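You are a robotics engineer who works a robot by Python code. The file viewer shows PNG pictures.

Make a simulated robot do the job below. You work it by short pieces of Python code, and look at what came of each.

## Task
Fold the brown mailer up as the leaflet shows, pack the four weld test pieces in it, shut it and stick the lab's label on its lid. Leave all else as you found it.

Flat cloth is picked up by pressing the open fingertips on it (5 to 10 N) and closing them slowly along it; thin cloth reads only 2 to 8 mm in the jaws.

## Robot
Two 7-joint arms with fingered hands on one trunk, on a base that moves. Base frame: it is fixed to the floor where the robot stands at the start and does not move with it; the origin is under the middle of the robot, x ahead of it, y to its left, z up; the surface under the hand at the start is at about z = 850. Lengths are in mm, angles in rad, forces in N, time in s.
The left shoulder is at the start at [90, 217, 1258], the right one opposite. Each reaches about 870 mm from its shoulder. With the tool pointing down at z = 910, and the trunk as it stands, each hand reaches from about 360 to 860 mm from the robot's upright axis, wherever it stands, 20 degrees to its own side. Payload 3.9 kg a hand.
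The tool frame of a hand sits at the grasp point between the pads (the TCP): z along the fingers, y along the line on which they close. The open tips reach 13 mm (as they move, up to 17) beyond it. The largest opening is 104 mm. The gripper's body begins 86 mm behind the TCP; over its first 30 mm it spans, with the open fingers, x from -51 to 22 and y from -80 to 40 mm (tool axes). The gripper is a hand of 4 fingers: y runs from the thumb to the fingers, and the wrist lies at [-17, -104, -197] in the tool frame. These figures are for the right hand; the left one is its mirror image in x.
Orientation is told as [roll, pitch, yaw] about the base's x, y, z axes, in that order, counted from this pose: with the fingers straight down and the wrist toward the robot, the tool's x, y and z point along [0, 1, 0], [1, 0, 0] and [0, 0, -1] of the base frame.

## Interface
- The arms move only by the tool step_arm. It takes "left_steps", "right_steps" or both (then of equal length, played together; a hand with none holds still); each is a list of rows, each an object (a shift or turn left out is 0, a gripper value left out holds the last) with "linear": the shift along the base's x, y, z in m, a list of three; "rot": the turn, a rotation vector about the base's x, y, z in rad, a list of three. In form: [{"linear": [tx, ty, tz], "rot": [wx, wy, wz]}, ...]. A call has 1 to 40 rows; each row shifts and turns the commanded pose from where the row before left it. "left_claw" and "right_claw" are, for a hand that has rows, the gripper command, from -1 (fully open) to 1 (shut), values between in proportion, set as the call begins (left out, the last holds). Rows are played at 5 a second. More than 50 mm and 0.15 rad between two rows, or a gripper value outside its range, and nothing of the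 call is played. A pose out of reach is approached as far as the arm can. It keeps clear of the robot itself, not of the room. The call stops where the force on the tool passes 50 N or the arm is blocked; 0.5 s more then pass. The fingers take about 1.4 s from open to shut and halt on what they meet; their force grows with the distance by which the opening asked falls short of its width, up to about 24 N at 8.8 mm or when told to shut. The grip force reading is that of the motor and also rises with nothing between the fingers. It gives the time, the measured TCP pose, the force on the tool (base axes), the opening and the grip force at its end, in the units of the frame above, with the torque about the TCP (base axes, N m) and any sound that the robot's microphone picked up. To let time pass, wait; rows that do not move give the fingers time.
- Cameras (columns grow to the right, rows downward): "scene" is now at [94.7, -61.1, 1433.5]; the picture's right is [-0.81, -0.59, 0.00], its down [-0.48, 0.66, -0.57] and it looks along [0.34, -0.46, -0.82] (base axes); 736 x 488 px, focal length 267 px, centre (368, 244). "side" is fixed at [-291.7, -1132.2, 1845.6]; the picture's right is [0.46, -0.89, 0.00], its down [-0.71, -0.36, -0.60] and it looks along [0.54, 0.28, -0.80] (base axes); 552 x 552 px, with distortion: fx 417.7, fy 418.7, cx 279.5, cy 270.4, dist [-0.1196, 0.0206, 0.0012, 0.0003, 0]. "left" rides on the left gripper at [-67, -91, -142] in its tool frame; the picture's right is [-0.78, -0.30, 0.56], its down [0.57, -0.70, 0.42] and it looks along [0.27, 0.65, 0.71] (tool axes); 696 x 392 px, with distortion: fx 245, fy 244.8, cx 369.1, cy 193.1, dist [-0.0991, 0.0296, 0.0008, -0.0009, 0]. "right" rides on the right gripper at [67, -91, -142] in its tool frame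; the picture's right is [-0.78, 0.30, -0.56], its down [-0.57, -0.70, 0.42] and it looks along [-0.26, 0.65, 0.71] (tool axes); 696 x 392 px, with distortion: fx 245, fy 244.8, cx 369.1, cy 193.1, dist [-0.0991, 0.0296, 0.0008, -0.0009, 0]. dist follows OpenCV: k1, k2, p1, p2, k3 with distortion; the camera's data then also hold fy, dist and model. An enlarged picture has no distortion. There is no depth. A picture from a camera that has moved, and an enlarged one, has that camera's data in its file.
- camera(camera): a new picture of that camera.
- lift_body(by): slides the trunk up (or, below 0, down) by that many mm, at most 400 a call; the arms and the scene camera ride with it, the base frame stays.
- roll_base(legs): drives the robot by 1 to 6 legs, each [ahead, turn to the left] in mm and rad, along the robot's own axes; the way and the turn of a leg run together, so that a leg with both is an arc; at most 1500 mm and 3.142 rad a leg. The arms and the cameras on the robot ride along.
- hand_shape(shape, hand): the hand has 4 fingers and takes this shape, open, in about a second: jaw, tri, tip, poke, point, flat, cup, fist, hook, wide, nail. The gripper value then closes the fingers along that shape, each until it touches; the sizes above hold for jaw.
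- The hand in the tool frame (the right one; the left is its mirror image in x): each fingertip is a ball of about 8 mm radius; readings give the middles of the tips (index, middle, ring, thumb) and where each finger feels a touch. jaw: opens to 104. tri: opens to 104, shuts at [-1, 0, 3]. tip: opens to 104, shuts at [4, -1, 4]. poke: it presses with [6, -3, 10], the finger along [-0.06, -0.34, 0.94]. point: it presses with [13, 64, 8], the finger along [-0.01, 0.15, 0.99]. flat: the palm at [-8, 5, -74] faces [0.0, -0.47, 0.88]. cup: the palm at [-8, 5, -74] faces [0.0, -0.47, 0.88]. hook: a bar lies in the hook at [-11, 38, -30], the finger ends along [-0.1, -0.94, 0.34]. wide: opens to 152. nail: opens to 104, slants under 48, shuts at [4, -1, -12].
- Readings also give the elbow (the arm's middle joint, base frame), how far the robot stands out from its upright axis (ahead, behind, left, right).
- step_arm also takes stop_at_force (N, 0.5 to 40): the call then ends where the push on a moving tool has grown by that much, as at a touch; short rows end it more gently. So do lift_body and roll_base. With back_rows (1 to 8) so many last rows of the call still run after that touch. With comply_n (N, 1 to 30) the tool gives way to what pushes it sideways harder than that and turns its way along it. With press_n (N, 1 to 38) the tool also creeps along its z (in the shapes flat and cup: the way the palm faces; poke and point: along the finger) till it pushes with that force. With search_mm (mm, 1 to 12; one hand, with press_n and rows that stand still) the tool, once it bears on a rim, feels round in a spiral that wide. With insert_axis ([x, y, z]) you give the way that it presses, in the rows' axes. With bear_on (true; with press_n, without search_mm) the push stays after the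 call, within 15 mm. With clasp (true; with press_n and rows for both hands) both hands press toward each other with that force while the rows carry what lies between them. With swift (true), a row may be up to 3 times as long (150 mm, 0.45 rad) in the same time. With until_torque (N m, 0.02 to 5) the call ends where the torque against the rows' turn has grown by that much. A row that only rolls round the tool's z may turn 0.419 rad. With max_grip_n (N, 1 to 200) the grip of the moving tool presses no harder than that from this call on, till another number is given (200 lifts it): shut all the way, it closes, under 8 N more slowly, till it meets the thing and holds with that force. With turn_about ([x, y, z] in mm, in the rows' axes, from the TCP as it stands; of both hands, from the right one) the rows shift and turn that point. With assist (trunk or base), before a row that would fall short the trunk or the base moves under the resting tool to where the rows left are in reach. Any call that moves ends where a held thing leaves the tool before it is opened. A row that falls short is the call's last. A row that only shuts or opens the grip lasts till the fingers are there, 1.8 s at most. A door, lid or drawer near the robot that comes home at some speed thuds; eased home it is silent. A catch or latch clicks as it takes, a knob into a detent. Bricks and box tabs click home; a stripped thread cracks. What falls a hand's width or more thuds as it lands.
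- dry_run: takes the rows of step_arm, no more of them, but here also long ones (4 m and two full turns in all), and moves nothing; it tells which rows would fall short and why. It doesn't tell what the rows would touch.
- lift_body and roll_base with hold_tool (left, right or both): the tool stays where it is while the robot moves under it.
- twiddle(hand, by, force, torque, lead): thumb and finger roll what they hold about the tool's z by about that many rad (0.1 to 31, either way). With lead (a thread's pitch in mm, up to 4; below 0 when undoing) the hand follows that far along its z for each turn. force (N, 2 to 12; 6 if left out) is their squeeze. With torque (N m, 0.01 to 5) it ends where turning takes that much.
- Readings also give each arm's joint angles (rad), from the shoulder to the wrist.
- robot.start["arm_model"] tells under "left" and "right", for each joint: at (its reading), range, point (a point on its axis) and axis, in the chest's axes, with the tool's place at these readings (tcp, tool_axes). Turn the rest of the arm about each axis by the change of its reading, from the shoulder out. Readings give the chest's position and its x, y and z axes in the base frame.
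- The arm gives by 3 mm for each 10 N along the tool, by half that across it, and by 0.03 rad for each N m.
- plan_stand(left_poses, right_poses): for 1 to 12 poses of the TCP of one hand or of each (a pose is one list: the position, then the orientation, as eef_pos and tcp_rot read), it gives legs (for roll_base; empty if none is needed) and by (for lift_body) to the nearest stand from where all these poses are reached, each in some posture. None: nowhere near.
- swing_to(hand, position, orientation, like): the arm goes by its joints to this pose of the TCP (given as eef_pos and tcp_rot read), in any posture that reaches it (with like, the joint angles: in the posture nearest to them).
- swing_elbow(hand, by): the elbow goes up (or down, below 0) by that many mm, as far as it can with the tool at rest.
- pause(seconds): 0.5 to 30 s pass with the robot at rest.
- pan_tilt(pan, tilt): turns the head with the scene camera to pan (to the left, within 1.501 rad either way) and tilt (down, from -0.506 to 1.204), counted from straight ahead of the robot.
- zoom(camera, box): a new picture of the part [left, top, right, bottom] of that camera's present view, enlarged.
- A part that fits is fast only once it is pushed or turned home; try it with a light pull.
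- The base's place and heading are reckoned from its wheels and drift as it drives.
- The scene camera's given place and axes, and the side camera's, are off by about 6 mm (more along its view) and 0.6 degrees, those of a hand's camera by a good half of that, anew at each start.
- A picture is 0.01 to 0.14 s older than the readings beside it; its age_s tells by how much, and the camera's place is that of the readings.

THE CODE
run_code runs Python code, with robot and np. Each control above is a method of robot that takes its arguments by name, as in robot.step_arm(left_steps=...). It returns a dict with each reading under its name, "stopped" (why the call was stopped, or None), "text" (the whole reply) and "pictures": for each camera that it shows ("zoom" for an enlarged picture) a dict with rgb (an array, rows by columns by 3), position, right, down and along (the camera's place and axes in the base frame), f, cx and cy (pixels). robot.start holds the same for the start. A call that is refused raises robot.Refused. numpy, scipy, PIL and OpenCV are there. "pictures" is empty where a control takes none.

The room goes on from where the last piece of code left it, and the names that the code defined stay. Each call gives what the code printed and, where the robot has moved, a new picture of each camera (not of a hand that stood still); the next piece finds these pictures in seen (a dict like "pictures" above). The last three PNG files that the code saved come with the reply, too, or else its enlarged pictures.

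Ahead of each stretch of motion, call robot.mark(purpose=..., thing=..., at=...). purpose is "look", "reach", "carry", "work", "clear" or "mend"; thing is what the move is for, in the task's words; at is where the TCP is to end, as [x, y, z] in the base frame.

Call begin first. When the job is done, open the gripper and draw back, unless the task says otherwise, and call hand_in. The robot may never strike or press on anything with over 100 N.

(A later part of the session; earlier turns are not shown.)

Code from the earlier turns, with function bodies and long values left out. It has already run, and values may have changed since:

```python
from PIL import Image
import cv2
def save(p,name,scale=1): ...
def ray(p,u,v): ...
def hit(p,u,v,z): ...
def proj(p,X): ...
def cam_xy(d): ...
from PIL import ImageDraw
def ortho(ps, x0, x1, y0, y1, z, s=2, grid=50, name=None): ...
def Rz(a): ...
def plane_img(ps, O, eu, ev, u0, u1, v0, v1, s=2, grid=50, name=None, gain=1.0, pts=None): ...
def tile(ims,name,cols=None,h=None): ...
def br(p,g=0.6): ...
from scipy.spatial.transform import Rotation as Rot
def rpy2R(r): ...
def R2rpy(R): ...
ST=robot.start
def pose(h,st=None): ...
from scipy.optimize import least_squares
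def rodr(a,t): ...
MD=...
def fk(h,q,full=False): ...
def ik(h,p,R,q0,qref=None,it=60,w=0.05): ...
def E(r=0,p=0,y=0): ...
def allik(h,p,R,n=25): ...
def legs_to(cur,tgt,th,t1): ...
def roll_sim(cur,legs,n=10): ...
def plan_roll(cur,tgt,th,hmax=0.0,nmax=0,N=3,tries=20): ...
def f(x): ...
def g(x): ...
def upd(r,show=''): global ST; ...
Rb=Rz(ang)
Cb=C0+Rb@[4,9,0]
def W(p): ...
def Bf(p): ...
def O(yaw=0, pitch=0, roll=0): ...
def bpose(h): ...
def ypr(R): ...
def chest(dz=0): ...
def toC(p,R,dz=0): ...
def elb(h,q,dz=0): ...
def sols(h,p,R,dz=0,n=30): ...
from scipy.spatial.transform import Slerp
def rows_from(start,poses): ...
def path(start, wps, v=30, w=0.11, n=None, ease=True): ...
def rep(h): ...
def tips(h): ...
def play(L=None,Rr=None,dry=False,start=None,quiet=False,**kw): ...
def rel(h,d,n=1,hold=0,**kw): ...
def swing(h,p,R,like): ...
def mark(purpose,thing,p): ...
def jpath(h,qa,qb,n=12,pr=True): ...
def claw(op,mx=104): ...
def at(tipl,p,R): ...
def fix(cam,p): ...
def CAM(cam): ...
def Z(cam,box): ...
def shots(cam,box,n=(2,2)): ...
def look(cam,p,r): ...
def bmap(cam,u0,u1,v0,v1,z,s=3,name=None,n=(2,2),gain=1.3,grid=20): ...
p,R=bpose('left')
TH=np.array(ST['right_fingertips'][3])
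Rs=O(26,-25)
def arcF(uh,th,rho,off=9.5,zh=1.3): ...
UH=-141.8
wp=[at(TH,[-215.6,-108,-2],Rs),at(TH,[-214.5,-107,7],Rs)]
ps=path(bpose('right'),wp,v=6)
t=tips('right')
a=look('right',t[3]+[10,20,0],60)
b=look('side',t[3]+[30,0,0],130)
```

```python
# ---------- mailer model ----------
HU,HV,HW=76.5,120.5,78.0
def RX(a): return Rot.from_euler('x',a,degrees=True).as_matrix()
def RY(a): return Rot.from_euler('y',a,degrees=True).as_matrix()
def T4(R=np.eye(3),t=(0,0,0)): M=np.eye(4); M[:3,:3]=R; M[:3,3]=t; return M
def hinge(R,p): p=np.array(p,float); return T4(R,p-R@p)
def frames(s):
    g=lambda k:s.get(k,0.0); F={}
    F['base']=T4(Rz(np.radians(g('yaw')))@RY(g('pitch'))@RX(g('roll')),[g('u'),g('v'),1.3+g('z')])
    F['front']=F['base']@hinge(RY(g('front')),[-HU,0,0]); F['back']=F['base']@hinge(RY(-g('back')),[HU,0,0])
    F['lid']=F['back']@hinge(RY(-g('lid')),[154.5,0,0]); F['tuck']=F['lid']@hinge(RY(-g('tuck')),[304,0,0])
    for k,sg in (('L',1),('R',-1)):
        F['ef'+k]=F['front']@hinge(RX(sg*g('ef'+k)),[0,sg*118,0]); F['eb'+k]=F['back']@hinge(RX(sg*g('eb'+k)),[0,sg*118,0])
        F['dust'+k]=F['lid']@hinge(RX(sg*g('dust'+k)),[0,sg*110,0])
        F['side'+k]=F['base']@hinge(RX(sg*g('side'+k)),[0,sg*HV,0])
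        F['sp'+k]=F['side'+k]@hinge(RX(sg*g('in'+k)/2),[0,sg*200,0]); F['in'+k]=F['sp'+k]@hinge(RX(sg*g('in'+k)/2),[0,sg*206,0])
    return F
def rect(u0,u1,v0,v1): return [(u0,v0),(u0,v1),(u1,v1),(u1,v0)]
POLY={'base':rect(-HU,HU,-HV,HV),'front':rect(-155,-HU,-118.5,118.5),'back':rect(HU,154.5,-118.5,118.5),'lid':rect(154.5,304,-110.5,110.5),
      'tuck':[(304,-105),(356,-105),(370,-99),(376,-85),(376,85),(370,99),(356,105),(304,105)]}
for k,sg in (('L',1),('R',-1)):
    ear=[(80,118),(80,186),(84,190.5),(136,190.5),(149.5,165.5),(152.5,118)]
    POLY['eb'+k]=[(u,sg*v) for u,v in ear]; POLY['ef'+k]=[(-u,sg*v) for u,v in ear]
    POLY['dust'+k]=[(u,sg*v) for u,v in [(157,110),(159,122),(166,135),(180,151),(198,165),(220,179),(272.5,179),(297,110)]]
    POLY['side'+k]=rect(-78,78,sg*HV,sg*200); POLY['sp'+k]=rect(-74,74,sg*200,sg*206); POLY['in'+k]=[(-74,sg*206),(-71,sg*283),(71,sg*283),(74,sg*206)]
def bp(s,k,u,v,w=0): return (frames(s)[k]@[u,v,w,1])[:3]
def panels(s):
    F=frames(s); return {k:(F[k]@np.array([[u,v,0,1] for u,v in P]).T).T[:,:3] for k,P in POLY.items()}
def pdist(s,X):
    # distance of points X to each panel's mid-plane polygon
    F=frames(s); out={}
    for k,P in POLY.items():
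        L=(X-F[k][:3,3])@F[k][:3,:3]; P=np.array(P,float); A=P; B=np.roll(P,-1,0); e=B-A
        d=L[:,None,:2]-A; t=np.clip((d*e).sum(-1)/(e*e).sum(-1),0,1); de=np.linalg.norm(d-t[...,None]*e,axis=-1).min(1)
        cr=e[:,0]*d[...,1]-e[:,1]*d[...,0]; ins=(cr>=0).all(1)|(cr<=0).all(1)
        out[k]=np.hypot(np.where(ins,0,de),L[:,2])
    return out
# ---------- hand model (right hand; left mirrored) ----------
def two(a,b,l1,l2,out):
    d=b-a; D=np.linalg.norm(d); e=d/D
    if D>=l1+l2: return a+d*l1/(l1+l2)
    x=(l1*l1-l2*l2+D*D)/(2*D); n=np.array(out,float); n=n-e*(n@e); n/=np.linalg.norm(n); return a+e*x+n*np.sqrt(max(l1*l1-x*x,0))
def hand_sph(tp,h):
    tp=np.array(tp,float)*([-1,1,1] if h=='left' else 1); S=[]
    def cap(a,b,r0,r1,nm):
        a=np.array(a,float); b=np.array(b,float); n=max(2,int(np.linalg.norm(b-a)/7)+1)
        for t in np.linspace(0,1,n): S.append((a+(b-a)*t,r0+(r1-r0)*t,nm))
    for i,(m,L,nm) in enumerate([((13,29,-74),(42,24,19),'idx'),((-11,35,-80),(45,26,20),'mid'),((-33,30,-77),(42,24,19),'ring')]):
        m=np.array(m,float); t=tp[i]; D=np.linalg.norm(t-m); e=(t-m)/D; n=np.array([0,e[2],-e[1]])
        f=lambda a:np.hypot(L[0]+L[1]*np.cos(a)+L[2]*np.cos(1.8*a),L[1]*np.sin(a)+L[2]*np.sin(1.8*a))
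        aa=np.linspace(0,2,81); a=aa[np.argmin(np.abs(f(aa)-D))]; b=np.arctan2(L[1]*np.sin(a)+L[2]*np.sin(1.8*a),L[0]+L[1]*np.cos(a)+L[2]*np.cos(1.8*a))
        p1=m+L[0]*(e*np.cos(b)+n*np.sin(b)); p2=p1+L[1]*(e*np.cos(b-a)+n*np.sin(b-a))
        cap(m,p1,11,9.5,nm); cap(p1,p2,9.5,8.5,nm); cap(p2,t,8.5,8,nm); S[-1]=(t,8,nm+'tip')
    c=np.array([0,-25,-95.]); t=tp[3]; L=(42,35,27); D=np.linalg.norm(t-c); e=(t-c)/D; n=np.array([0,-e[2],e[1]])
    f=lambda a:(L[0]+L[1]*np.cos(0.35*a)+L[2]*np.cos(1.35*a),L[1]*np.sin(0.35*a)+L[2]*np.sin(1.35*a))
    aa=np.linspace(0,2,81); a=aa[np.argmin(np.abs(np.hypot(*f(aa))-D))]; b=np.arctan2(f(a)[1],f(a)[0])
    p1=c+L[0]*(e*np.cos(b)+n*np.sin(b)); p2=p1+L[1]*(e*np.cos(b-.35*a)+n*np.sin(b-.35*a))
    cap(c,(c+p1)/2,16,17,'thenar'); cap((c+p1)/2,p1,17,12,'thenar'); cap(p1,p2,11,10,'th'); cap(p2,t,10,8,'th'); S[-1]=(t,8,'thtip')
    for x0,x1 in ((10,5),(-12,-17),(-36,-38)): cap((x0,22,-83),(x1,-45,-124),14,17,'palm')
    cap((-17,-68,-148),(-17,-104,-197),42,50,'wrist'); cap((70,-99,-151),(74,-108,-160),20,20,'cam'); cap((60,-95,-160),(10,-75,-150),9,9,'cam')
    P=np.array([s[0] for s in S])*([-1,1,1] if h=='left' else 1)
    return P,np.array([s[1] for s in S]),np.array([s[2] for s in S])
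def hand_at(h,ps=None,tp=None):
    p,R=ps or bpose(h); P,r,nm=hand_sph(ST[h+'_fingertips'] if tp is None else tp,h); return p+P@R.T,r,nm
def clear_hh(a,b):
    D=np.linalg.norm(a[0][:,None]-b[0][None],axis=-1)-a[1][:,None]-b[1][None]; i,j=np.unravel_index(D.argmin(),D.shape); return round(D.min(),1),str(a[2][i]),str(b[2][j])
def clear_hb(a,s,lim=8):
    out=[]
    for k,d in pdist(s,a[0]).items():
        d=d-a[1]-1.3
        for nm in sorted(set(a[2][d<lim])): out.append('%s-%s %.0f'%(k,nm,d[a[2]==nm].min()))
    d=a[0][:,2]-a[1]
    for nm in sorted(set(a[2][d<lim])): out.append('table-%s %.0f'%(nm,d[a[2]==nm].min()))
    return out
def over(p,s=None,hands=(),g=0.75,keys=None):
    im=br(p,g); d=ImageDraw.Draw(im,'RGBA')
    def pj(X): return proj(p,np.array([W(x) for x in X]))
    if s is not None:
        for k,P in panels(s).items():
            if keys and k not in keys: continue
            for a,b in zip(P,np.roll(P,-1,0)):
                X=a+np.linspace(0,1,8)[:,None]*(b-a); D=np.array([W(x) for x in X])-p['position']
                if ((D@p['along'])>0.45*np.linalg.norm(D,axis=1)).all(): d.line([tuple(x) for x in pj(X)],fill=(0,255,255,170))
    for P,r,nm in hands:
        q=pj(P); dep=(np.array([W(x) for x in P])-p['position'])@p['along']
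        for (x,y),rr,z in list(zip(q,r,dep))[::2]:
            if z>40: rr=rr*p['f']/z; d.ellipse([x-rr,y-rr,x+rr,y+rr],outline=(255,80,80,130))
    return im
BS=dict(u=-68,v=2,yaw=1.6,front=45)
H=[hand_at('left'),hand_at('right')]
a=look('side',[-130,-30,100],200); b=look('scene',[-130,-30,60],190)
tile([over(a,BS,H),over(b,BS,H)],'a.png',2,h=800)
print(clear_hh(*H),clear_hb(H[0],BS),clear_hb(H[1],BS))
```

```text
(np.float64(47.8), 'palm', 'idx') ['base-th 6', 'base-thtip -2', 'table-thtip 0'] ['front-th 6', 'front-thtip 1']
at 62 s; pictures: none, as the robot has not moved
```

View /workdir/runs/start0/a.png

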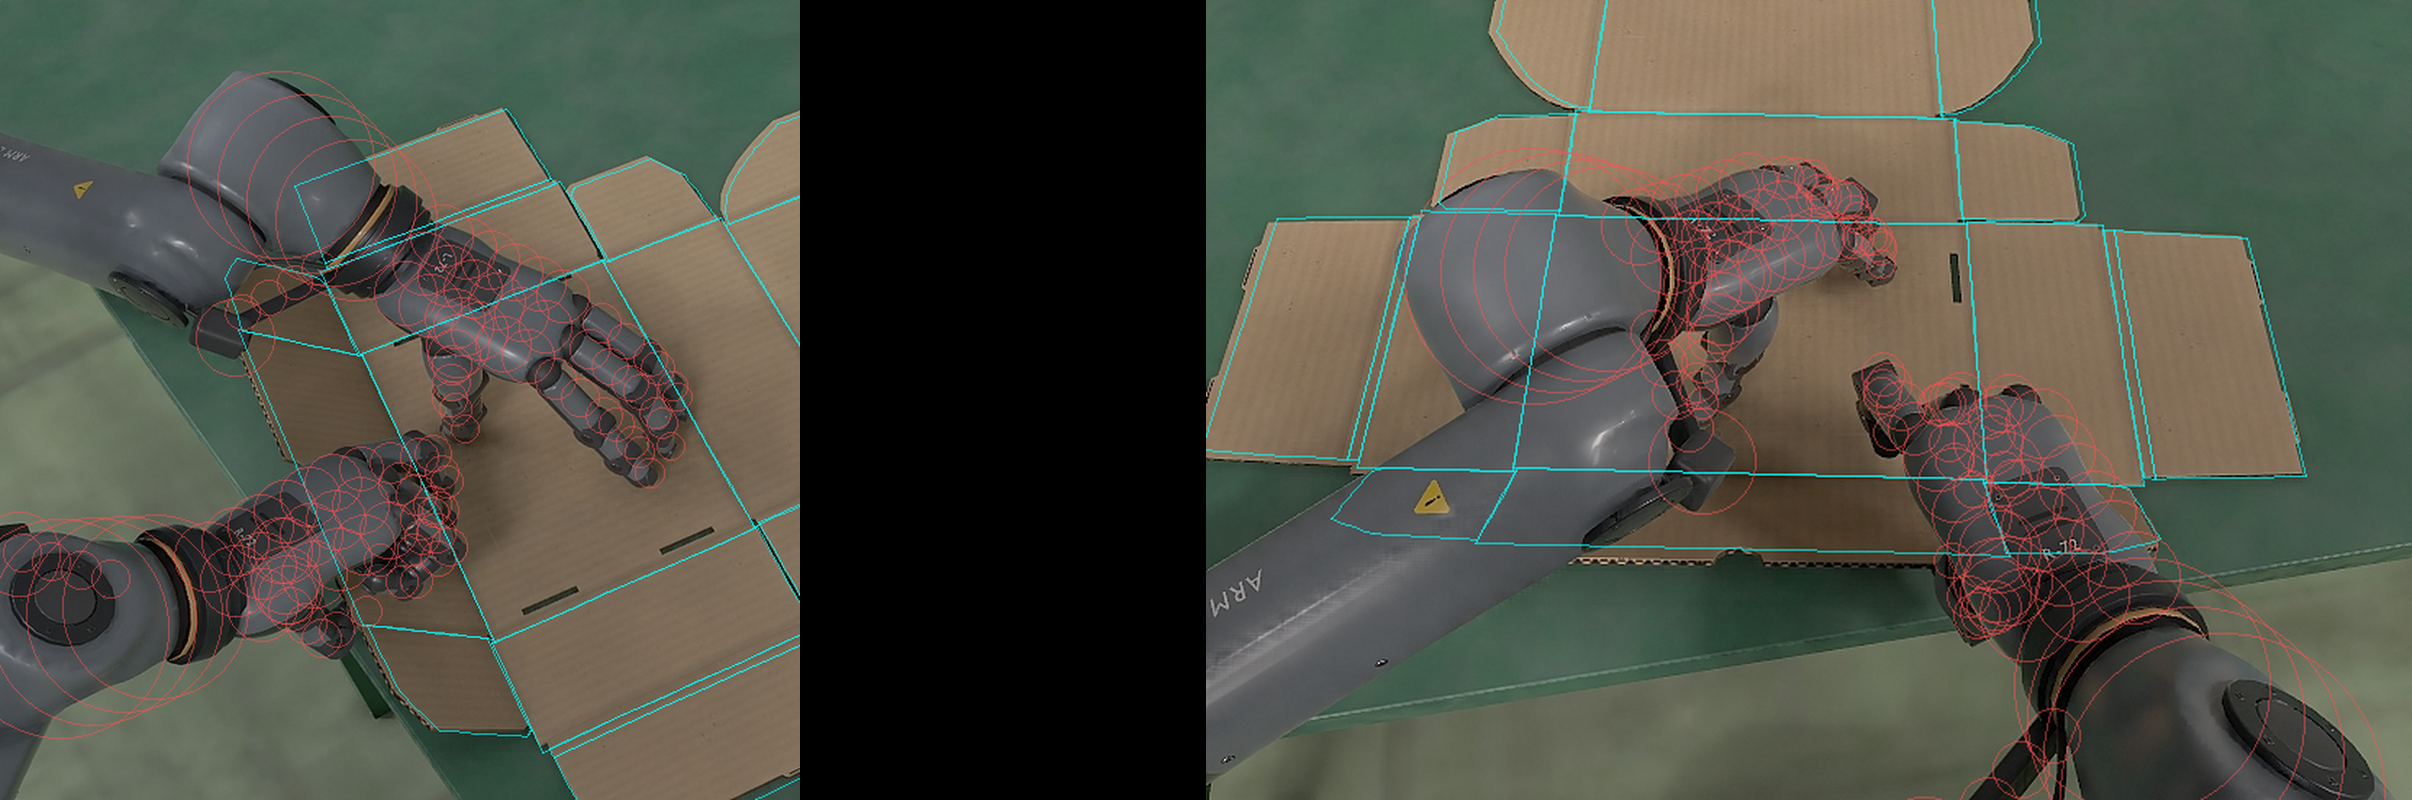

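```python
def tile(ims,name,cols=None,h=None):
    ims=[Image.fromarray(np.asarray(i['rgb'])) if isinstance(i,dict) else i for i in ims]
    if h: ims=[i.resize((int(i.width*h/i.height),h),Image.LANCZOS) for i in ims]
    cols=cols or len(ims); rows=[ims[i:i+cols] for i in range(0,len(ims),cols)]
    o=Image.new('RGB',(max(sum(i.width for i in r) for r in rows),sum(max(i.height for i in r) for r in rows))); y=0
    for r in rows:
        x=0
        for i in r: o.paste(i,(x,y)); x+=i.width
        y+=max(i.height for i in r)
    k=min(1,1900/max(o.size))
    if k<1: o=o.resize((int(o.width*k),int(o.height*k)),Image.LANCZOS)
    o.save(name); return o
wp=[]
for th,rho,v,yw,pt in [(60,63,-94,17,-18),(75,63,-92,13,-16),(90,63,-90,9,-15),(102,63,-90,6,-14),(114,63,-90,4,-13)]:
    u,z=arcF(UH,th,rho); wp.append(at(TH,[u,v,z],O(yw,pt)))
    A=hand_at('right',wp[-1]); s=dict(BS,front=th); print(th,clear_hh(hand_at('left'),A),clear_hb(A,s),clear_hb(hand_at('left'),s))
ps=path(bpose('right'),wp,v=8); r=play(None,ps,dry=True)
```

```text
60 (np.float64(34.0), 'palm', 'idx') ['front-th 6', 'front-thtip -0'] ['base-th 6', 'base-thtip -2', 'table-thtip 0']
75 (np.float64(23.8), 'palm', 'idx') ['front-th 7', 'front-thtip -0'] ['base-th 6', 'base-thtip -2', 'table-thtip 0']
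90 (np.float64(15.2), 'idx', 'idx') ['front-th 8', 'front-thtip -0'] ['base-th 6', 'base-thtip -2', 'table-thtip 0']
102 (np.float64(11.2), 'idx', 'idx') ['front-thtip -0'] ['base-th 6', 'base-thtip -2', 'table-thtip 0']
114 (np.float64(8.5), 'idx', 'idx') ['front-thtip -0'] ['base-th 6', 'base-thtip -2', 'front-th -2', 'front-thenar -3', 'table-thtip 0']
every row is in reach
right fingertips at the last pose, as now bent (base frame): [[209.0, -475.0, 927.0], [164.0, -473.0, 952.0], [150.0, -487.0, 959.0], [152.0, -454.0, 915.0]]
at 62 s; pictures: scene, side
```

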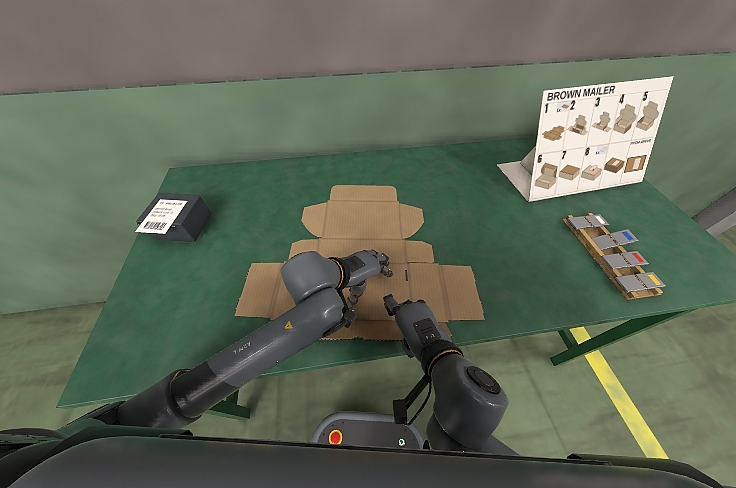

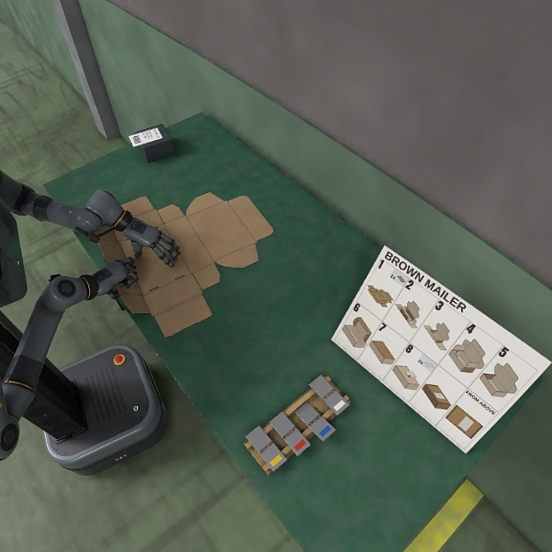

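```python
mark('work','brown mailer front wall',[-95,-88,60])
r=play(None,ps+[ps[-1]]*3,stop_at_force=10); print(tips('right').round(1)); print('mean',Rb.T@ST['right_mean force']); rep('left')
def views(s,c,r=200,hands=False,name='a.png',cams=('side','scene'),keys=None,h=700):
    H=[hand_at('left'),hand_at('right')] if hands else ()
    tile([over(look(k,c,r),s,H,keys=keys) for k in cams],name,2,h=h)
views(dict(BS,front=110),[-110,-30,50],190)
```

```text
> left_touch: [-, -, -, [0.4, -66.9, 4.0]]
  > right_touch: [-, -, -, [-4.6, -24.4, -4.9]]
right t=66 pos [-91.2 -86.   58.5] ypr [  4.1 -12.5  -0.1] F [-3.4  0.4  1. ] T [-0.01  0.03 -0.06] open 46.3 grip 0.0 q [-0.17  0.4  -0.92  2.31 -0.55 -1.32  0.87]
[[ -65.2  -74.1   76.4]
 [-102.9  -97.3  101.7]
 [-107.9 -116.9  108.7]
 [-125.2  -88.8   64.5]]
mean [-3.99314259  1.43864946  0.82      ]
left t=66 pos [-63.5 -18.4  15.7] ypr [-42.6  -7.8  -0. ] F [ 3.3 -0.3 10. ] T [ 0.48  0.46 -0.21] open 98.8 grip 0.1 q [ 0.06  0.58 -0.82  2.22  0.22 -1.04  0.3 ]
at 66 s; pictures: scene, right, side, a.png
```

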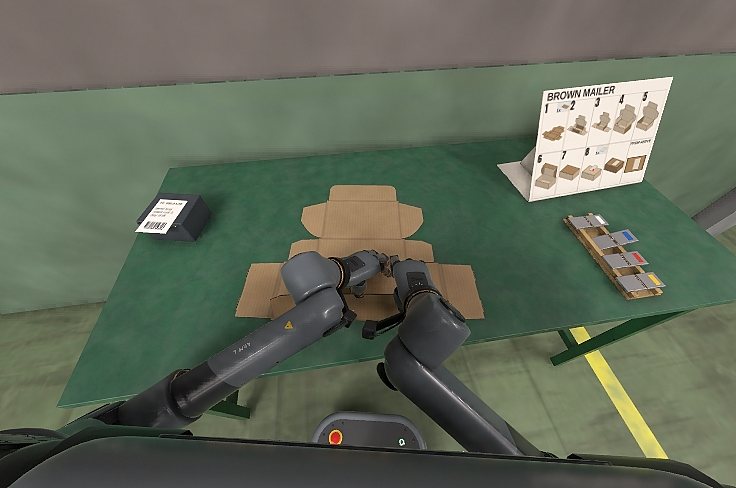

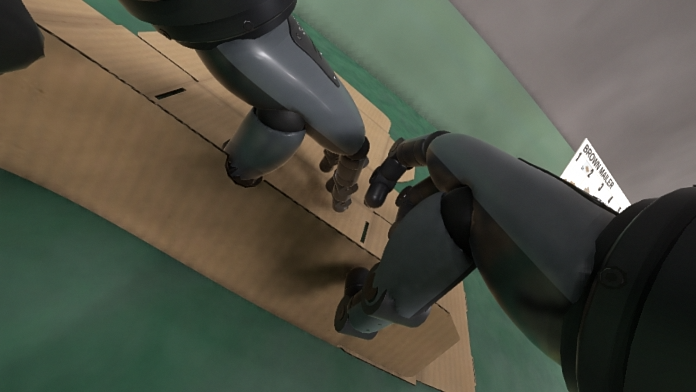

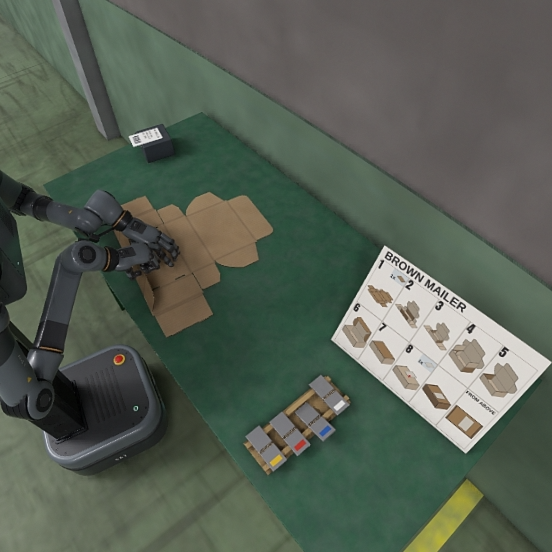

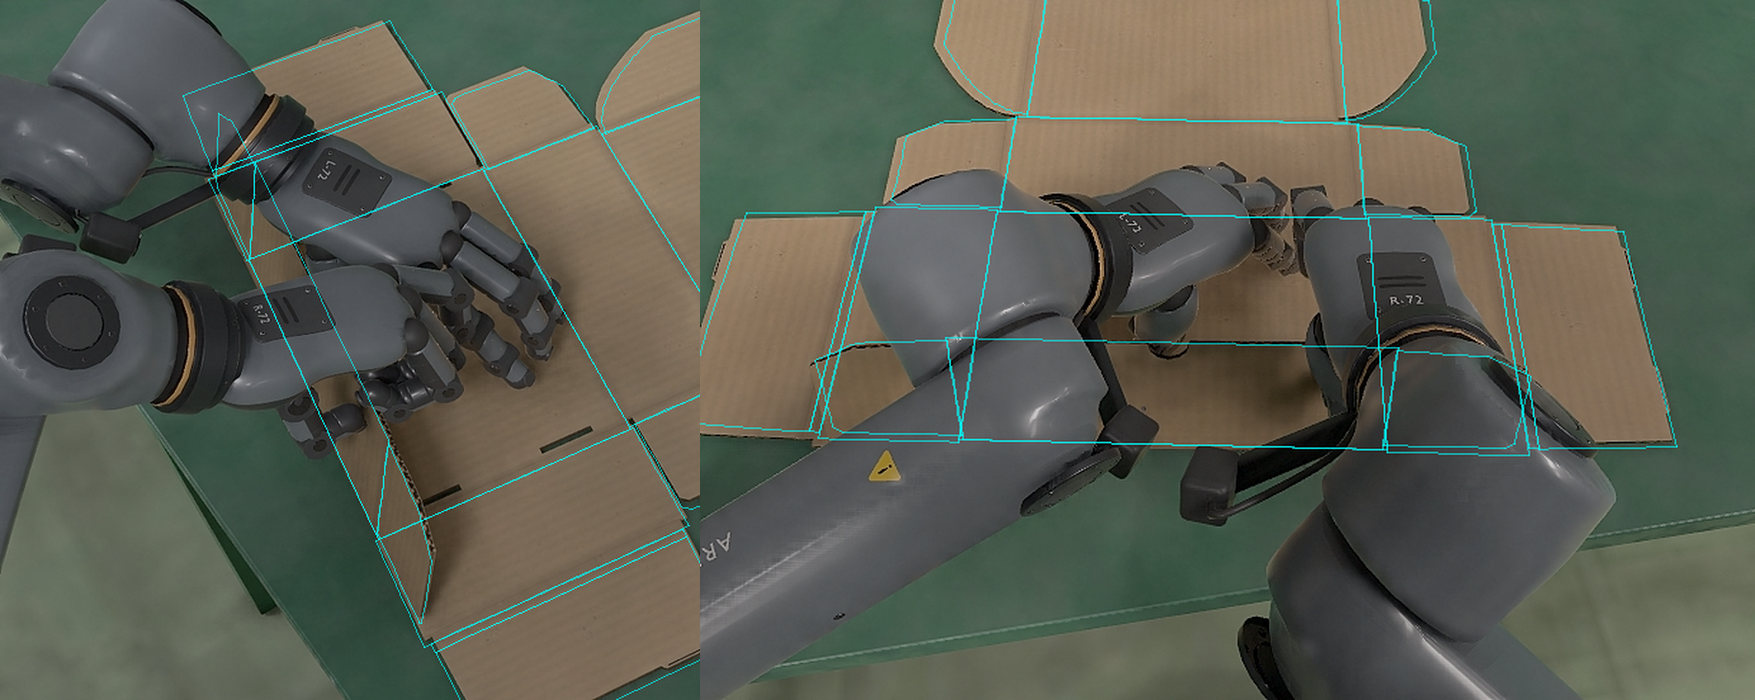

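```python
wp=[]
for th,rho,v,yw,pt in [(98,63,-86,4,-12),(80,63,-78,4,-11)]:
    u,z=arcF(UH,th,rho); wp.append(at(TH,[u,v,z],O(yw,pt)))
mark('clear','brown mailer front wall',[-128,-75,55])
ps=path(bpose('right'),wp,v=9)
r=play(None,ps+[ps[-1]]*3); print(tips('right').round(1)); print('mean',Rb.T@ST['right_mean force'])
BS=dict(u=-67,v=3,yaw=2.3,front=90)
views(BS,[-110,-30,50],190)
```

```text
> left_touch: [-, -, -, [-0.3, -67.5, 2.1]]
  > right_touch: [-, -, -, [-0.1, -23.9, -13.5]]
right t=68 pos [-127.6  -77.    55.5] ypr [  4.1 -10.9  -0.1] F [-0.8 -0.6  0.1] T [ 0.02 -0.01  0.03] open 46.3 grip 0.1 q [-0.22  0.41 -1.01  2.35 -0.63 -1.36  0.91]
[[-101.2  -65.    72.7]
 [-138.1  -88.1   99.1]
 [-142.9 -107.8  106.3]
 [-161.2  -79.    62.5]]
mean [ 0.00724875  0.14982475 -0.02      ]
at 68 s; pictures: scene, right, side, a.png
```

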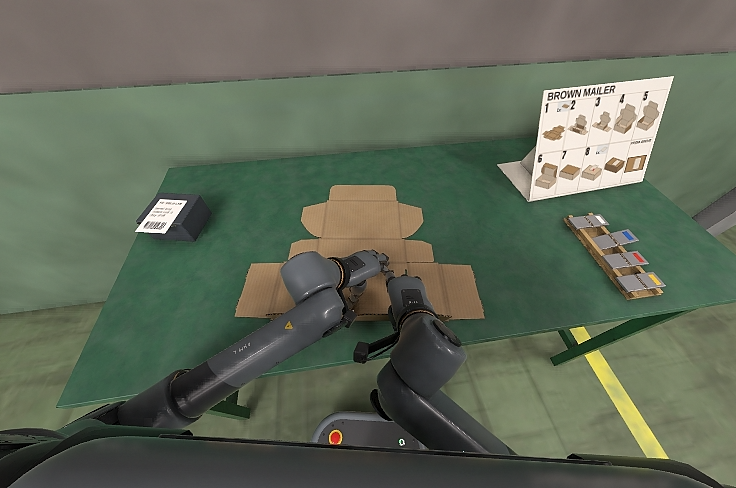

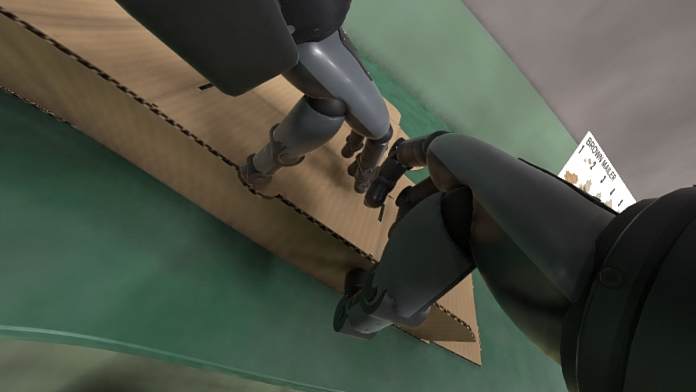

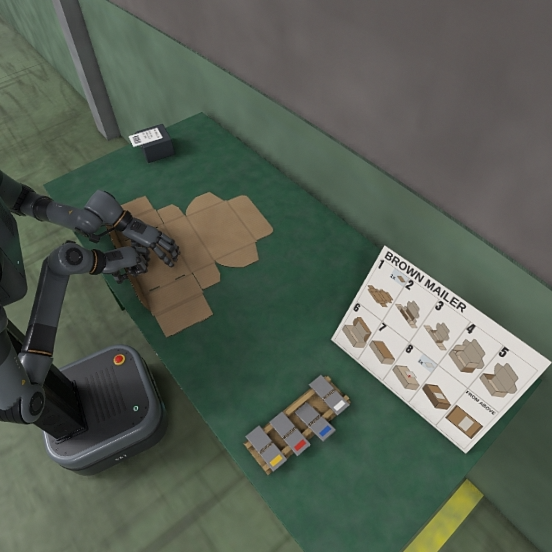

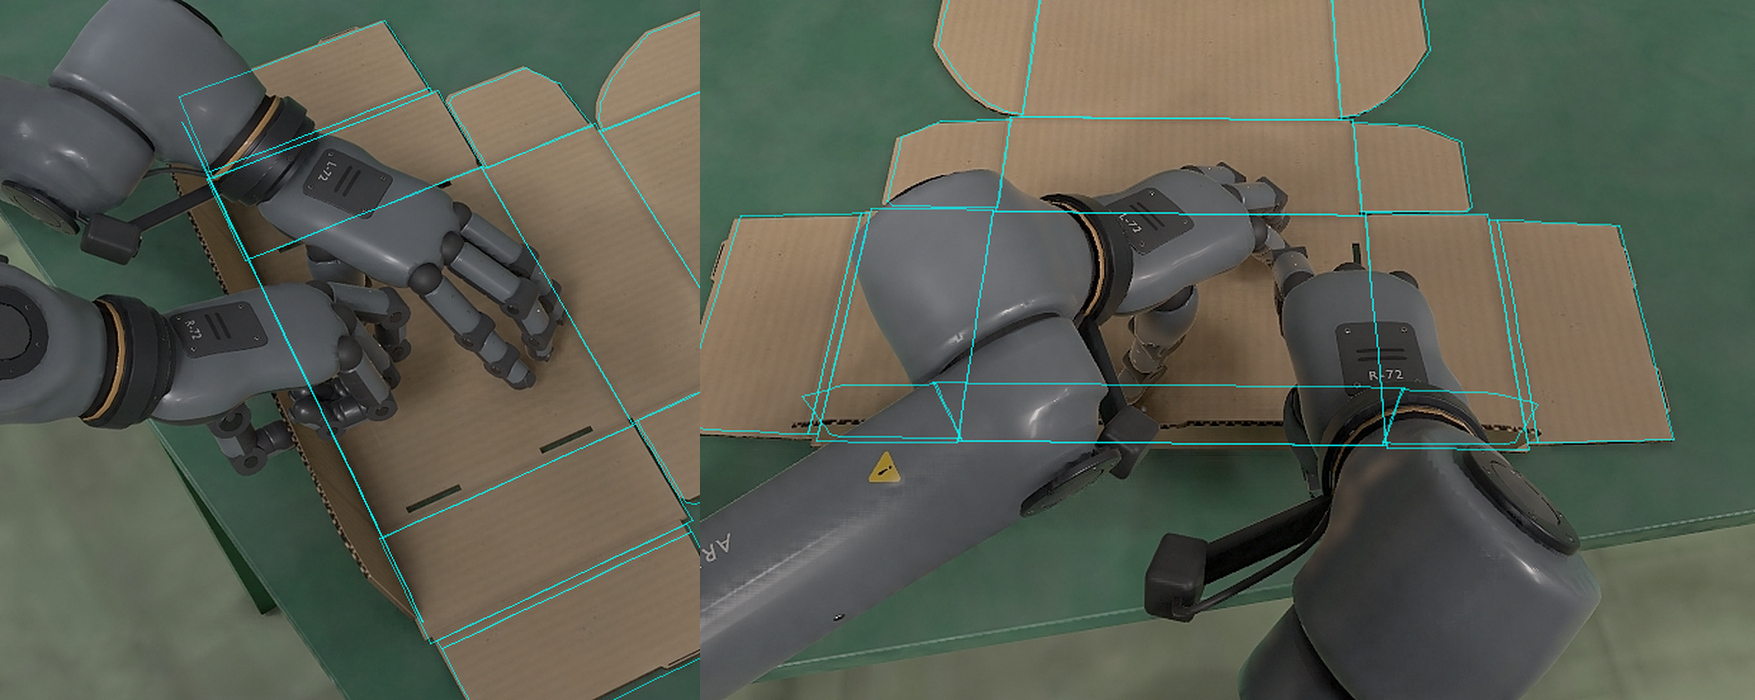

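```python
def Wn(X): return Cb+np.asarray(X)@Rb.T
def occl(p,X,s,k0,spheres):
    o=Bf(p['position']); D=X-o; L=np.linalg.norm(D,axis=1); d=D/L[:,None]; vis=np.ones(len(X),bool)
    for P,r in spheres:
        t=(P-o)@d.T; dd=np.sqrt(np.maximum(((P-o)**2).sum(1)[:,None]-t**2,0)); vis&=~((dd<r[:,None]+2)&(t<L[None]-2)&(t>np.maximum(r[:,None],25))).any(0)
    F=frames(s)
    for k,P in POLY.items():
        if k==k0: continue
        ol=(o-F[k][:3,3])@F[k][:3,:3]; dl=d@F[k][:3,:3]; t=-ol[2]/np.where(np.abs(dl[:,2])<1e-9,1e-9,dl[:,2]); Q=ol[:2]+t[:,None]*dl[:,:2]
        P=np.array(P,float); e=np.roll(P,-1,0)-P; q=Q[:,None]-P; cr=e[:,0]*q[...,1]-e[:,1]*q[...,0]
        vis&=~(((cr>=0).all(1)|(cr<=0).all(1))&(t>0)&(t<L-5))
    return vis
def arm_sph(h,q=None):
    c,Rc=chest(); _,_,P,A=fk(h,ST[h+'_joint angles'] if q is None else q,True); P=Bf(c+P@Rc.T); A=A@Rc.T@Rb
    w0=P[4]+A[4]*((P[5]-P[4])@A[4]); X=np.vstack([np.linspace(P[3],w0,12),np.linspace(w0,P[5],3),np.linspace(P[1],P[3],8)])
    return X,np.r_[np.linspace(52,40,12),[48]*3,[60]*8],np.array(['forearm']*12+['wrist']*3+['upper']*8)
def fit(s,keys,pics,pan=None,sig=(7,4,2.5,1.6),quiet=False):
    s=dict(s); sph=[hand_at(h)[:2] for h in MD]+[arm_sph(h)[:2] for h in MD]
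    pan=pan or list(POLY); samp={}
    for k in pan:
        P=np.array(POLY[k],float); pts=[];tan=[]
        for a,b in zip(P,np.roll(P,-1,0)):
            n=max(1,int(np.linalg.norm(b-a)/5))
            for t in (np.arange(n)+.5)/n: pts.append([*(a+(b-a)*t),0,1]); tan.append([*((b-a)/np.linalg.norm(b-a)),0,0])
        samp[k]=(np.array(pts),np.array(tan))
    G=[]
    for p in pics:
        im=cv2.GaussianBlur(np.log(np.asarray(p['rgb']).astype(np.float32)+12),(0,0),1.3); G.append(im)
    for sg in sig:
        F=frames(s); obs=[]
        for p,im in zip(pics,G):
            h,w=im.shape[:2]
            for k,(pts,tan) in samp.items():
                X=(pts@F[k].T)[:,:3]; Tn=(tan@F[k].T)[:,:3]; D=Wn(X)-p['position']; dep=D@p['along']
                q=proj(p,Wn(X)); t=proj(p,Wn(X+Tn))-q; n=np.c_[-t[:,1],t[:,0]]; n/=np.linalg.norm(n,axis=1)[:,None]+1e-9
                ok=(dep>0.5*np.linalg.norm(D,axis=1))&(q[:,0]>8)&(q[:,0]<w-8)&(q[:,1]>8)&(q[:,1]<h-8)&occl(p,X,s,k,sph)
                if ok.sum()<2: continue
                sc=p['f']/dep[ok]; off=np.linspace(-2.2*sg,2.2*sg,61)
                Q=q[ok][:,None]+n[ok][:,None]*(off[None]*sc[:,None])[...,None]
                g=lambda Q:cv2.remap(im,Q[...,0].astype(np.float32),Q[...,1].astype(np.float32),cv2.INTER_LINEAR,borderMode=cv2.BORDER_REPLICATE)
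                gr=np.linalg.norm(g(Q+1.5*n[ok][:,None])-g(Q-1.5*n[ok][:,None]),axis=-1)
                wg=np.clip(gr-0.08,0,0.5)**2*np.exp(-off**2/(2*(1.5*sg)**2)); sm=wg.sum(1); good=gr.max(1)>0.14
                if good.sum()<1: continue
                j=wg.argmax(1); wg=wg*(np.abs(off[None]-off[j][:,None])<2.5); m=(wg*off).sum(1)/(wg.sum(1)+1e-9)
                obs.append((p,k,pts[ok][good],(q[ok]+n[ok]*(m*sc)[:,None])[good],n[ok][good],sc[good]))
        x0=np.array([s.get(k,0.) for k in keys])
        def res(x):
            F=frames({**s,**dict(zip(keys,x))})
            return np.concatenate([((proj(p,Wn((pt@F[k].T)[:,:3]))-q)*n).sum(1)/sc for p,k,pt,q,n,sc in obs]+[(x-x0)*0.05])
        r=least_squares(res,x0,loss='cauchy',f_scale=sg/2); s.update({k:round(float(v),1) for k,v in zip(keys,r.x)})
    if not quiet: print({k:s[k] for k in keys},'n',len(r.fun),'med %.1f'%np.median(np.abs(r.fun)))
    return s
c=[-100,0,30]
pics={k:look(k,c,230) for k in ('side','scene')}; pics['right']=Z('right',[0,0,500,390])
for k in pics: print(k,end=' '); s=fit(dict(BS,front=75),['u','v','yaw','front'],[pics[k]])
BS=fit(dict(BS,front=75),['u','v','yaw','front'],list(pics.values()))
tile([over(pics[k],BS) for k in pics],'a.png',2,h=600)
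```

```text
side {'u': -68.9, 'v': 8.7, 'yaw': 2.1, 'front': 77.0} n 460 med 0.5
scene {'u': -67.5, 'v': 6.1, 'yaw': 2.5, 'front': 77.3} n 392 med 0.4
right {'u': -67.2, 'v': -0.2, 'yaw': 3.2, 'front': 77.9} n 311 med 0.5
{'u': -68.1, 'v': 6.7, 'yaw': 2.4, 'front': 77.1} n 1128 med 0.6
at 68 s; pictures: a.png
```

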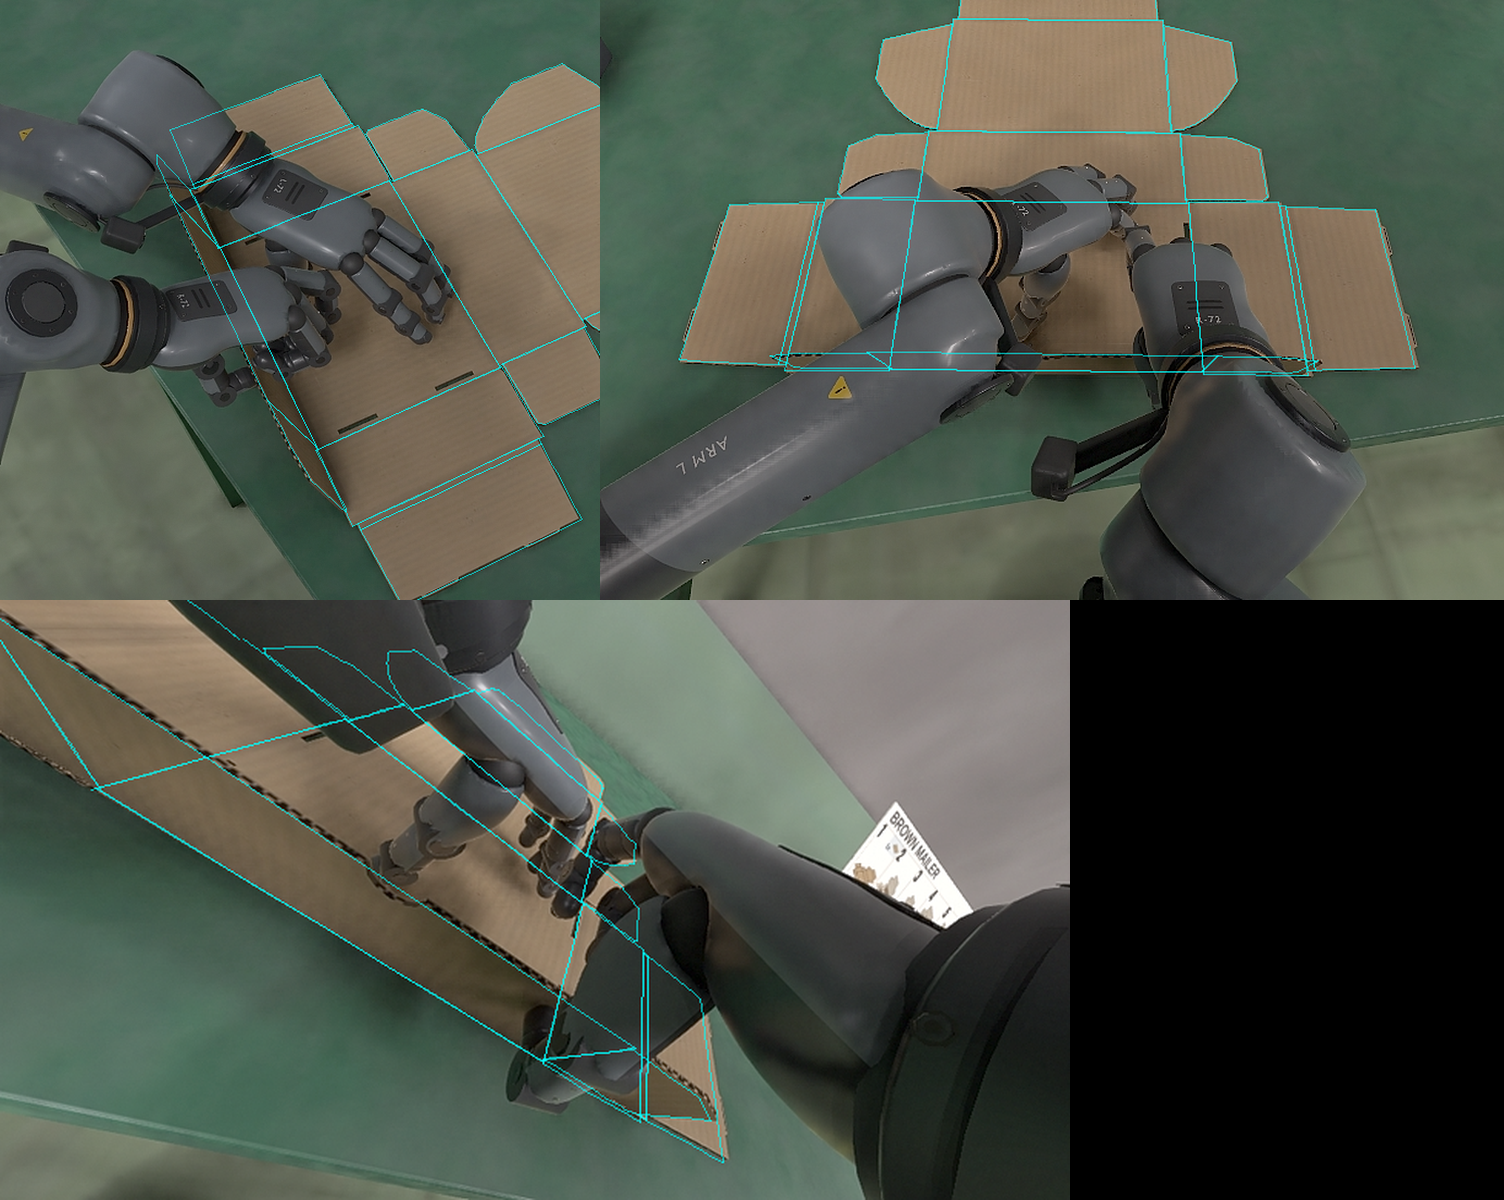

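```python
def Odir(d,y):
    z=np.array(d,float); z/=np.linalg.norm(z); y=np.array(y,float); y=y-z*(y@z); y/=np.linalg.norm(y); return np.c_[np.cross(y,z),y,z]
def chain(h,poses,q0,pr=True,dz=0):
    q=np.array(q0,float); out=[]
    for p,R in poses:
        mid=MD[h]['rng'].mean(1); q,ep,er=ik(h,*toC(p,R,dz),q,qref=0.9*q+0.1*mid,it=30); out.append(q)
        if pr: print('  ',q.round(2),'err %.0f %.2f'%(ep,er),'margin %.2f'%np.minimum(q-MD[h]['rng'][:,0],MD[h]['rng'][:,1]-q).min(),'elbow',elb(h,q,dz)[0].round(),'wrist',elb(h,q,dz)[1].round())
    return out
PT_L=np.array([[-13,63,0],[11,-3,-45],[30,-7,-54],[-6,-3,-40.]])
JAW_R=np.array([[12,59,3],[-11,60,4],[-35,60,0],[0,-60,1.]])
B0=dict(u=-25,v=0,yaw=0,front=90)
def lidstate(b,B0=B0): return dict(B0,back=b,lid=min(b,14),dustL=min(b,18))
seq=[]
for b,d,y in [(0,(.25,-.85,-.42),(.6,0,-.8)),(20,(.25,-.88,-.36),(.7,0,-.7)),(45,(.2,-.9,-.33),(.85,0,-.5)),(70,(.12,-.92,-.33),(.95,0,-.3)),(95,(0,-.92,-.38),(1,0,-.2)),(123,(-.1,-.88,-.45),(1,0,-.2))]:
    s=lidstate(max(b,8)); t=bp(s,'dustL',215,152,-9.3); ps_=at(PT_L[0],t,Odir(d,y)); seq.append(ps_)
    A=hand_at('left',ps_,PT_L); Hh=hand_at('right',(np.array([-25-72,-20,17.]),O(0,4)),JAW_R)
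    print(b,t.round(),clear_hb(A,s),clear_hh(A,Hh),clear_hb(Hh,s))
for q in sols('left',*seq[0],n=40): print('from',q.round(2),np.round(jpath('left',ST['left_joint angles'],q,pr=False))); chain('left',seq,q)
```

```text
0 [188. 153.  26.] ['dustL-idx -7', 'dustL-idxtip -0'] (np.float64(204.0), 'th', 'idx') ['base-idxtip -1', 'base-mid 8', 'base-midtip -2', 'base-ringtip 2', 'table-idxtip 2', 'table-midtip 1', 'table-ringtip 5']
20 [173. 153.  65.] ['dustL-idx -6', 'dustL-idxtip -0'] (np.float64(197.4), 'th', 'idx') ['base-idxtip -1', 'base-mid 8', 'base-midtip -2', 'base-ringtip 2', 'table-idxtip 2', 'table-midtip 1', 'table-ringtip 5']
45 [134. 153. 110.] ['dustL-idx -4', 'dustL-idxtip -0'] (np.float64(180.1), 'th', 'idx') ['base-idxtip -1', 'base-mid 8', 'base-midtip -2', 'base-ringtip 2', 'table-idxtip 2', 'table-midtip 1', 'table-ringtip 5']
70 [ 80. 153. 135.] ['dustL-idx 1', 'dustL-idxtip -0'] (np.float64(164.7), 'th', 'palm') ['base-idxtip -1', 'base-mid 8', 'base-midtip -2', 'base-ringtip 2', 'table-idxtip 2', 'table-midtip 1', 'table-ringtip 5']
95 [ 21. 153. 135.] ['dustL-idx 4', 'dustL-idxtip -0'] (np.float64(141.3), 'th', 'cam') ['base-idxtip -1', 'base-mid 8', 'base-midtip -2', 'base-ringtip 2', 'table-idxtip 2', 'table-midtip 1', 'table-ringtip 5']
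123 [-38. 153. 105.] ['dustL-idx 6', 'dustL-idxtip 0'] (np.float64(119.3), 'th', 'cam') ['base-idxtip -1', 'base-mid 8', 'base-midtip -2', 'base-ringtip 2', 'tuck-wrist -22', 'table-idxtip 2', 'table-midtip 1', 'table-ringtip 5']
    [ 0.8   1.14 -1.12  1.46 -1.54  0.51 -1.45] margin 1.05 elbow [-250.  417.  317.]
    [ 1.76 -0.37  2.35  1.51 -0.77 -1.19  0.22] margin 0.03 elbow [-165.   18.  385.]
    [ 0.29 -0.01  0.09  1.71  0.4  -1.39  1.41] margin 0.39 elbow [-310.  182.  117.]
    [ 1.85  0.84 -2.54  1.48 -2.17 -0.19  0.07] margin 0.03 elbow [-152.  295.  496.]
    [ 1.84  0.9  -2.43  1.73  2.67  0.12  1.44] margin 0.14 elbow [-159.  309.  497.]
from [ 0.8   1.14 -1.12  1.46 -1.54  0.51 -1.45] [133.   0.]
   [ 0.8   1.14 -1.12  1.46 -1.54  0.51 -1.45] err 0 0.00 margin 1.05 elbow [-250.  417.  317.] wrist [ 23. 242. 205.]
   [ 0.69  1.25 -1.04  1.61 -1.48  0.38 -1.6 ] err 0 0.00 margin 0.91 elbow [-280.  437.  326.] wrist [ -9. 258. 218.]
   [ 0.32  1.3  -0.71  1.78 -1.3   0.27 -2.11] err 0 0.00 margin 0.73 elbow [-344.  457.  307.] wrist [-62. 283. 221.]
   [-0.12  1.12 -0.29  1.89 -1.15  0.41 -2.69] err 0 0.00 margin 0.32 elbow [-424.  445.  251.] wrist [-111.  310.  213.]
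   [-0.34  1.05 -0.11  1.96 -1.09  0.59 -2.97] err 0 0.00 margin 0.03 elbow [-475.  436.  242.] wrist [-149.  334.  211.]
   [-0.49  0.85  0.07  2.01 -1.33  0.86 -2.97] err 0 0.00 margin 0.03 elbow [-525.  400.  212.] wrist [-187.  342.  202.]
from [ 1.76 -0.37  2.35  1.51 -0.77 -1.19  0.22] [540.   0.]
   [ 1.76 -0.37  2.35  1.51 -0.77 -1.19  0.22] err 0 0.00 margin 0.03 elbow [-165.   18.  385.] wrist [ 23. 242. 205.]
   [ 1.83 -0.37  2.38  1.67 -0.65 -1.33  0.02] err 0 0.00 margin 0.03 elbow [-168.   13.  400.] wrist [ -9. 258. 218.]
   [ 1.85 -0.37  2.39  1.87 -0.5  -1.58 -0.33] err 0 0.00 margin 0.03 elbow [-169.   11.  405.] wrist [-62. 283. 221.]
   [ 1.77 -0.37  2.35  2.01 -0.39 -1.87 -0.59] err 0 0.00 margin 0.03 elbow [-166.   17.  387.] wrist [-111.  310.  213.]
   [ 1.82 -0.17  2.48  2.03 -0.66 -1.98 -0.98] err 0 0.00 margin 0.03 elbow [-141.   58.  417.] wrist [-149.  334.  211.]
   [ 1.78 -0.11  2.53  2.08 -0.83 -1.98 -1.23] err 0 0.00 margin 0.03 elbow [-134.   76.  412.] wrist [-187.  342.  202.]
from [ 0.29 -0.01  0.09  1.71  0.4  -1.39  1.41] [32.  0.]
   [ 0.29 -0.01  0.09  1.71  0.4  -1.39  1.41] err 0 0.00 margin 0.39 elbow [-310.  182.  117.] wrist [ 23. 242. 205.]
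   [ 0.21 -0.    0.11  1.87  0.5  -1.38  1.31] err 0 0.00 margin 0.40 elbow [-334.  186.  109.] wrist [ -9. 258. 218.]
   [ 0.05  0.04  0.12  2.08  0.7  -1.32  1.07] err 0 0.00 margin 0.44 elbow [-381.  203.   99.] wrist [-62. 282. 221.]
   [-0.12  0.1   0.18  2.22  0.96 -1.28  0.81] err 0 0.00 margin 0.29 elbow [-432.  223.   97.] wrist [-111.  310.  213.]
   [-0.25  0.19  0.24  2.31  1.18 -1.34  0.63] err 0 0.00 margin 0.20 elbow [-474.  247.  105.] wrist [-149.  334.  211.]
   [-0.41  0.26  0.24  2.38  1.26 -1.37  0.53] err 0 0.00 margin 0.13 elbow [-522.  264.  121.] wrist [-188.  342.  202.]
from [ 1.85  0.84 -2.54  1.48 -2.17 -0.19  0.07] [173.   0.]
   [ 1.85  0.84 -2.54  1.48 -2.17 -0.19  0.07] err 0 0.00 margin 0.03 elbow [-152.  295.  496.] wrist [ 23. 242. 205.]
   [ 1.77  1.12 -2.33  1.63 -2.16 -0.13 -0.27] err 0 0.00 margin 0.24 elbow [-193.  363.  488.] wrist [ -9. 258. 218.]
   [ 1.49  1.45 -1.99  1.82 -2.17 -0.13 -0.76] err 0 0.00 margin 0.57 elbow [-263.  431.  456.] wrist [-62. 283. 221.]
   [ 1.34  1.62 -1.89  1.95 -2.25 -0.29 -1.  ] err 0 0.00 margin 0.56 elbow [-313.  454.  451.] wrist [-111.  310.  213.]
   [ 1.31  1.76 -1.9   2.07 -2.55 -0.37 -0.9 ] err 0 0.00 margin 0.31 elbow [-349.  462.  461.] wrist [-149.  334.  211.]
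   [ 1.23  1.85 -1.87  2.19 -2.82 -0.35 -0.79] err 0 0.00 margin 0.04 elbow [-376.  465.  465.] wrist [-187.  342.  202.]
from [ 1.84  0.9  -2.43  1.73  2.67  0.12  1.44] [191. -58.]
   [ 1.84  0.9  -2.43  1.73  2.67  0.12  1.44] err 0 0.00 margin 0.14 elbow [-159.  309.  497.] wrist [ 23. 242. 205.]
   [ 1.85  1.08 -2.39  1.89  2.59  0.22  1.31] err 0 0.00 margin 0.18 elbow [-189.  350.  505.] wrist [ -9. 258. 218.]
   [ 1.78  1.36 -2.31  2.1   2.37  0.32  1.08] err 0 0.00 margin 0.25 elbow [-245.  408.  494.] wrist [-62. 282. 221.]
   [ 1.56  1.62 -2.19  2.27  1.89  0.34  1.09] err 0 0.00 margin 0.24 elbow [-311.  450.  468.] wrist [-111.  310.  213.]
   [ 1.39  1.78 -2.18  2.35  1.28  0.35  1.36] err 0 0.00 margin 0.16 elbow [-360.  464.  462.] wrist [-149.  334.  211.]
   [ 1.2   1.87 -2.13  2.4   0.94  0.33  1.49] err 0 0.00 margin 0.11 elbow [-390.  467.  461.] wrist [-188.  342.  202.]
at 68 s; pictures: none, as the robot has not moved
```

```python
p,R=bpose('left'); RL0=Odir((.25,-.85,-.42),(.6,0,-.8))
pl=path((p,R),[(p+[8,8,45],R),([30,110,110],Slerp([0,1],Rot.from_matrix([R,RL0]))(0.45).as_matrix()),at(PT_L[0],[170,245,70],RL0)],v=30,w=0.11)
pr0=bpose('right'); pr=[pr0]*5+path(pr0,[([-150,-60,68],O(3,-12)),([-158,-14,74],O(2.4,-13))],v=12)
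print(len(pl),len(pr))
for k in range(0,len(pl),3):
    A=hand_at('left',pl[k]); B=hand_at('right',pr[min(k,len(pr)-1)]); print(k,clear_hh(A,B),clear_hb(A,BS,5),clear_hb(B,BS,5))
r=play(pl,pr,dry=True)
```

```text
24 13
0 (np.float64(15.3), 'idx', 'idx') [] ['front-th 4', 'front-thtip -3']
3 (np.float64(51.8), 'cam', 'cam') [] ['front-th 4', 'front-thtip -3']
6 (np.float64(102.5), 'thtip', 'idx') [] []
9 (np.float64(120.3), 'thtip', 'idx') [] []
12 (np.float64(132.7), 'thtip', 'idx') [] []
15 (np.float64(169.4), 'thtip', 'idx') [] []
18 (np.float64(206.6), 'thtip', 'idx') [] []
21 (np.float64(239.8), 'thtip', 'idx') [] []
right hand would fall short: row 11 (row 11: the arm would meet the robot's body; short by 11.0 mm and 0.0 rad; the last pose is in reach with the trunk moved by -50.0 mm; with assist the robot looks for a place from which the rows are in reach)
left fingertips at the last pose, as now bent (base frame): [[574.0, -344.0, 918.0], [562.0, -333.0, 901.0], [547.0, -318.0, 889.0], [479.0, -347.0, 996.0]]
right fingertips at the last pose, as now bent (base frame): [[193.0, -378.0, 942.0], [149.0, -375.0, 967.0], [134.0, -388.0, 974.0], [137.0, -353.0, 929.0]]
at 68 s; pictures: scene, side
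```

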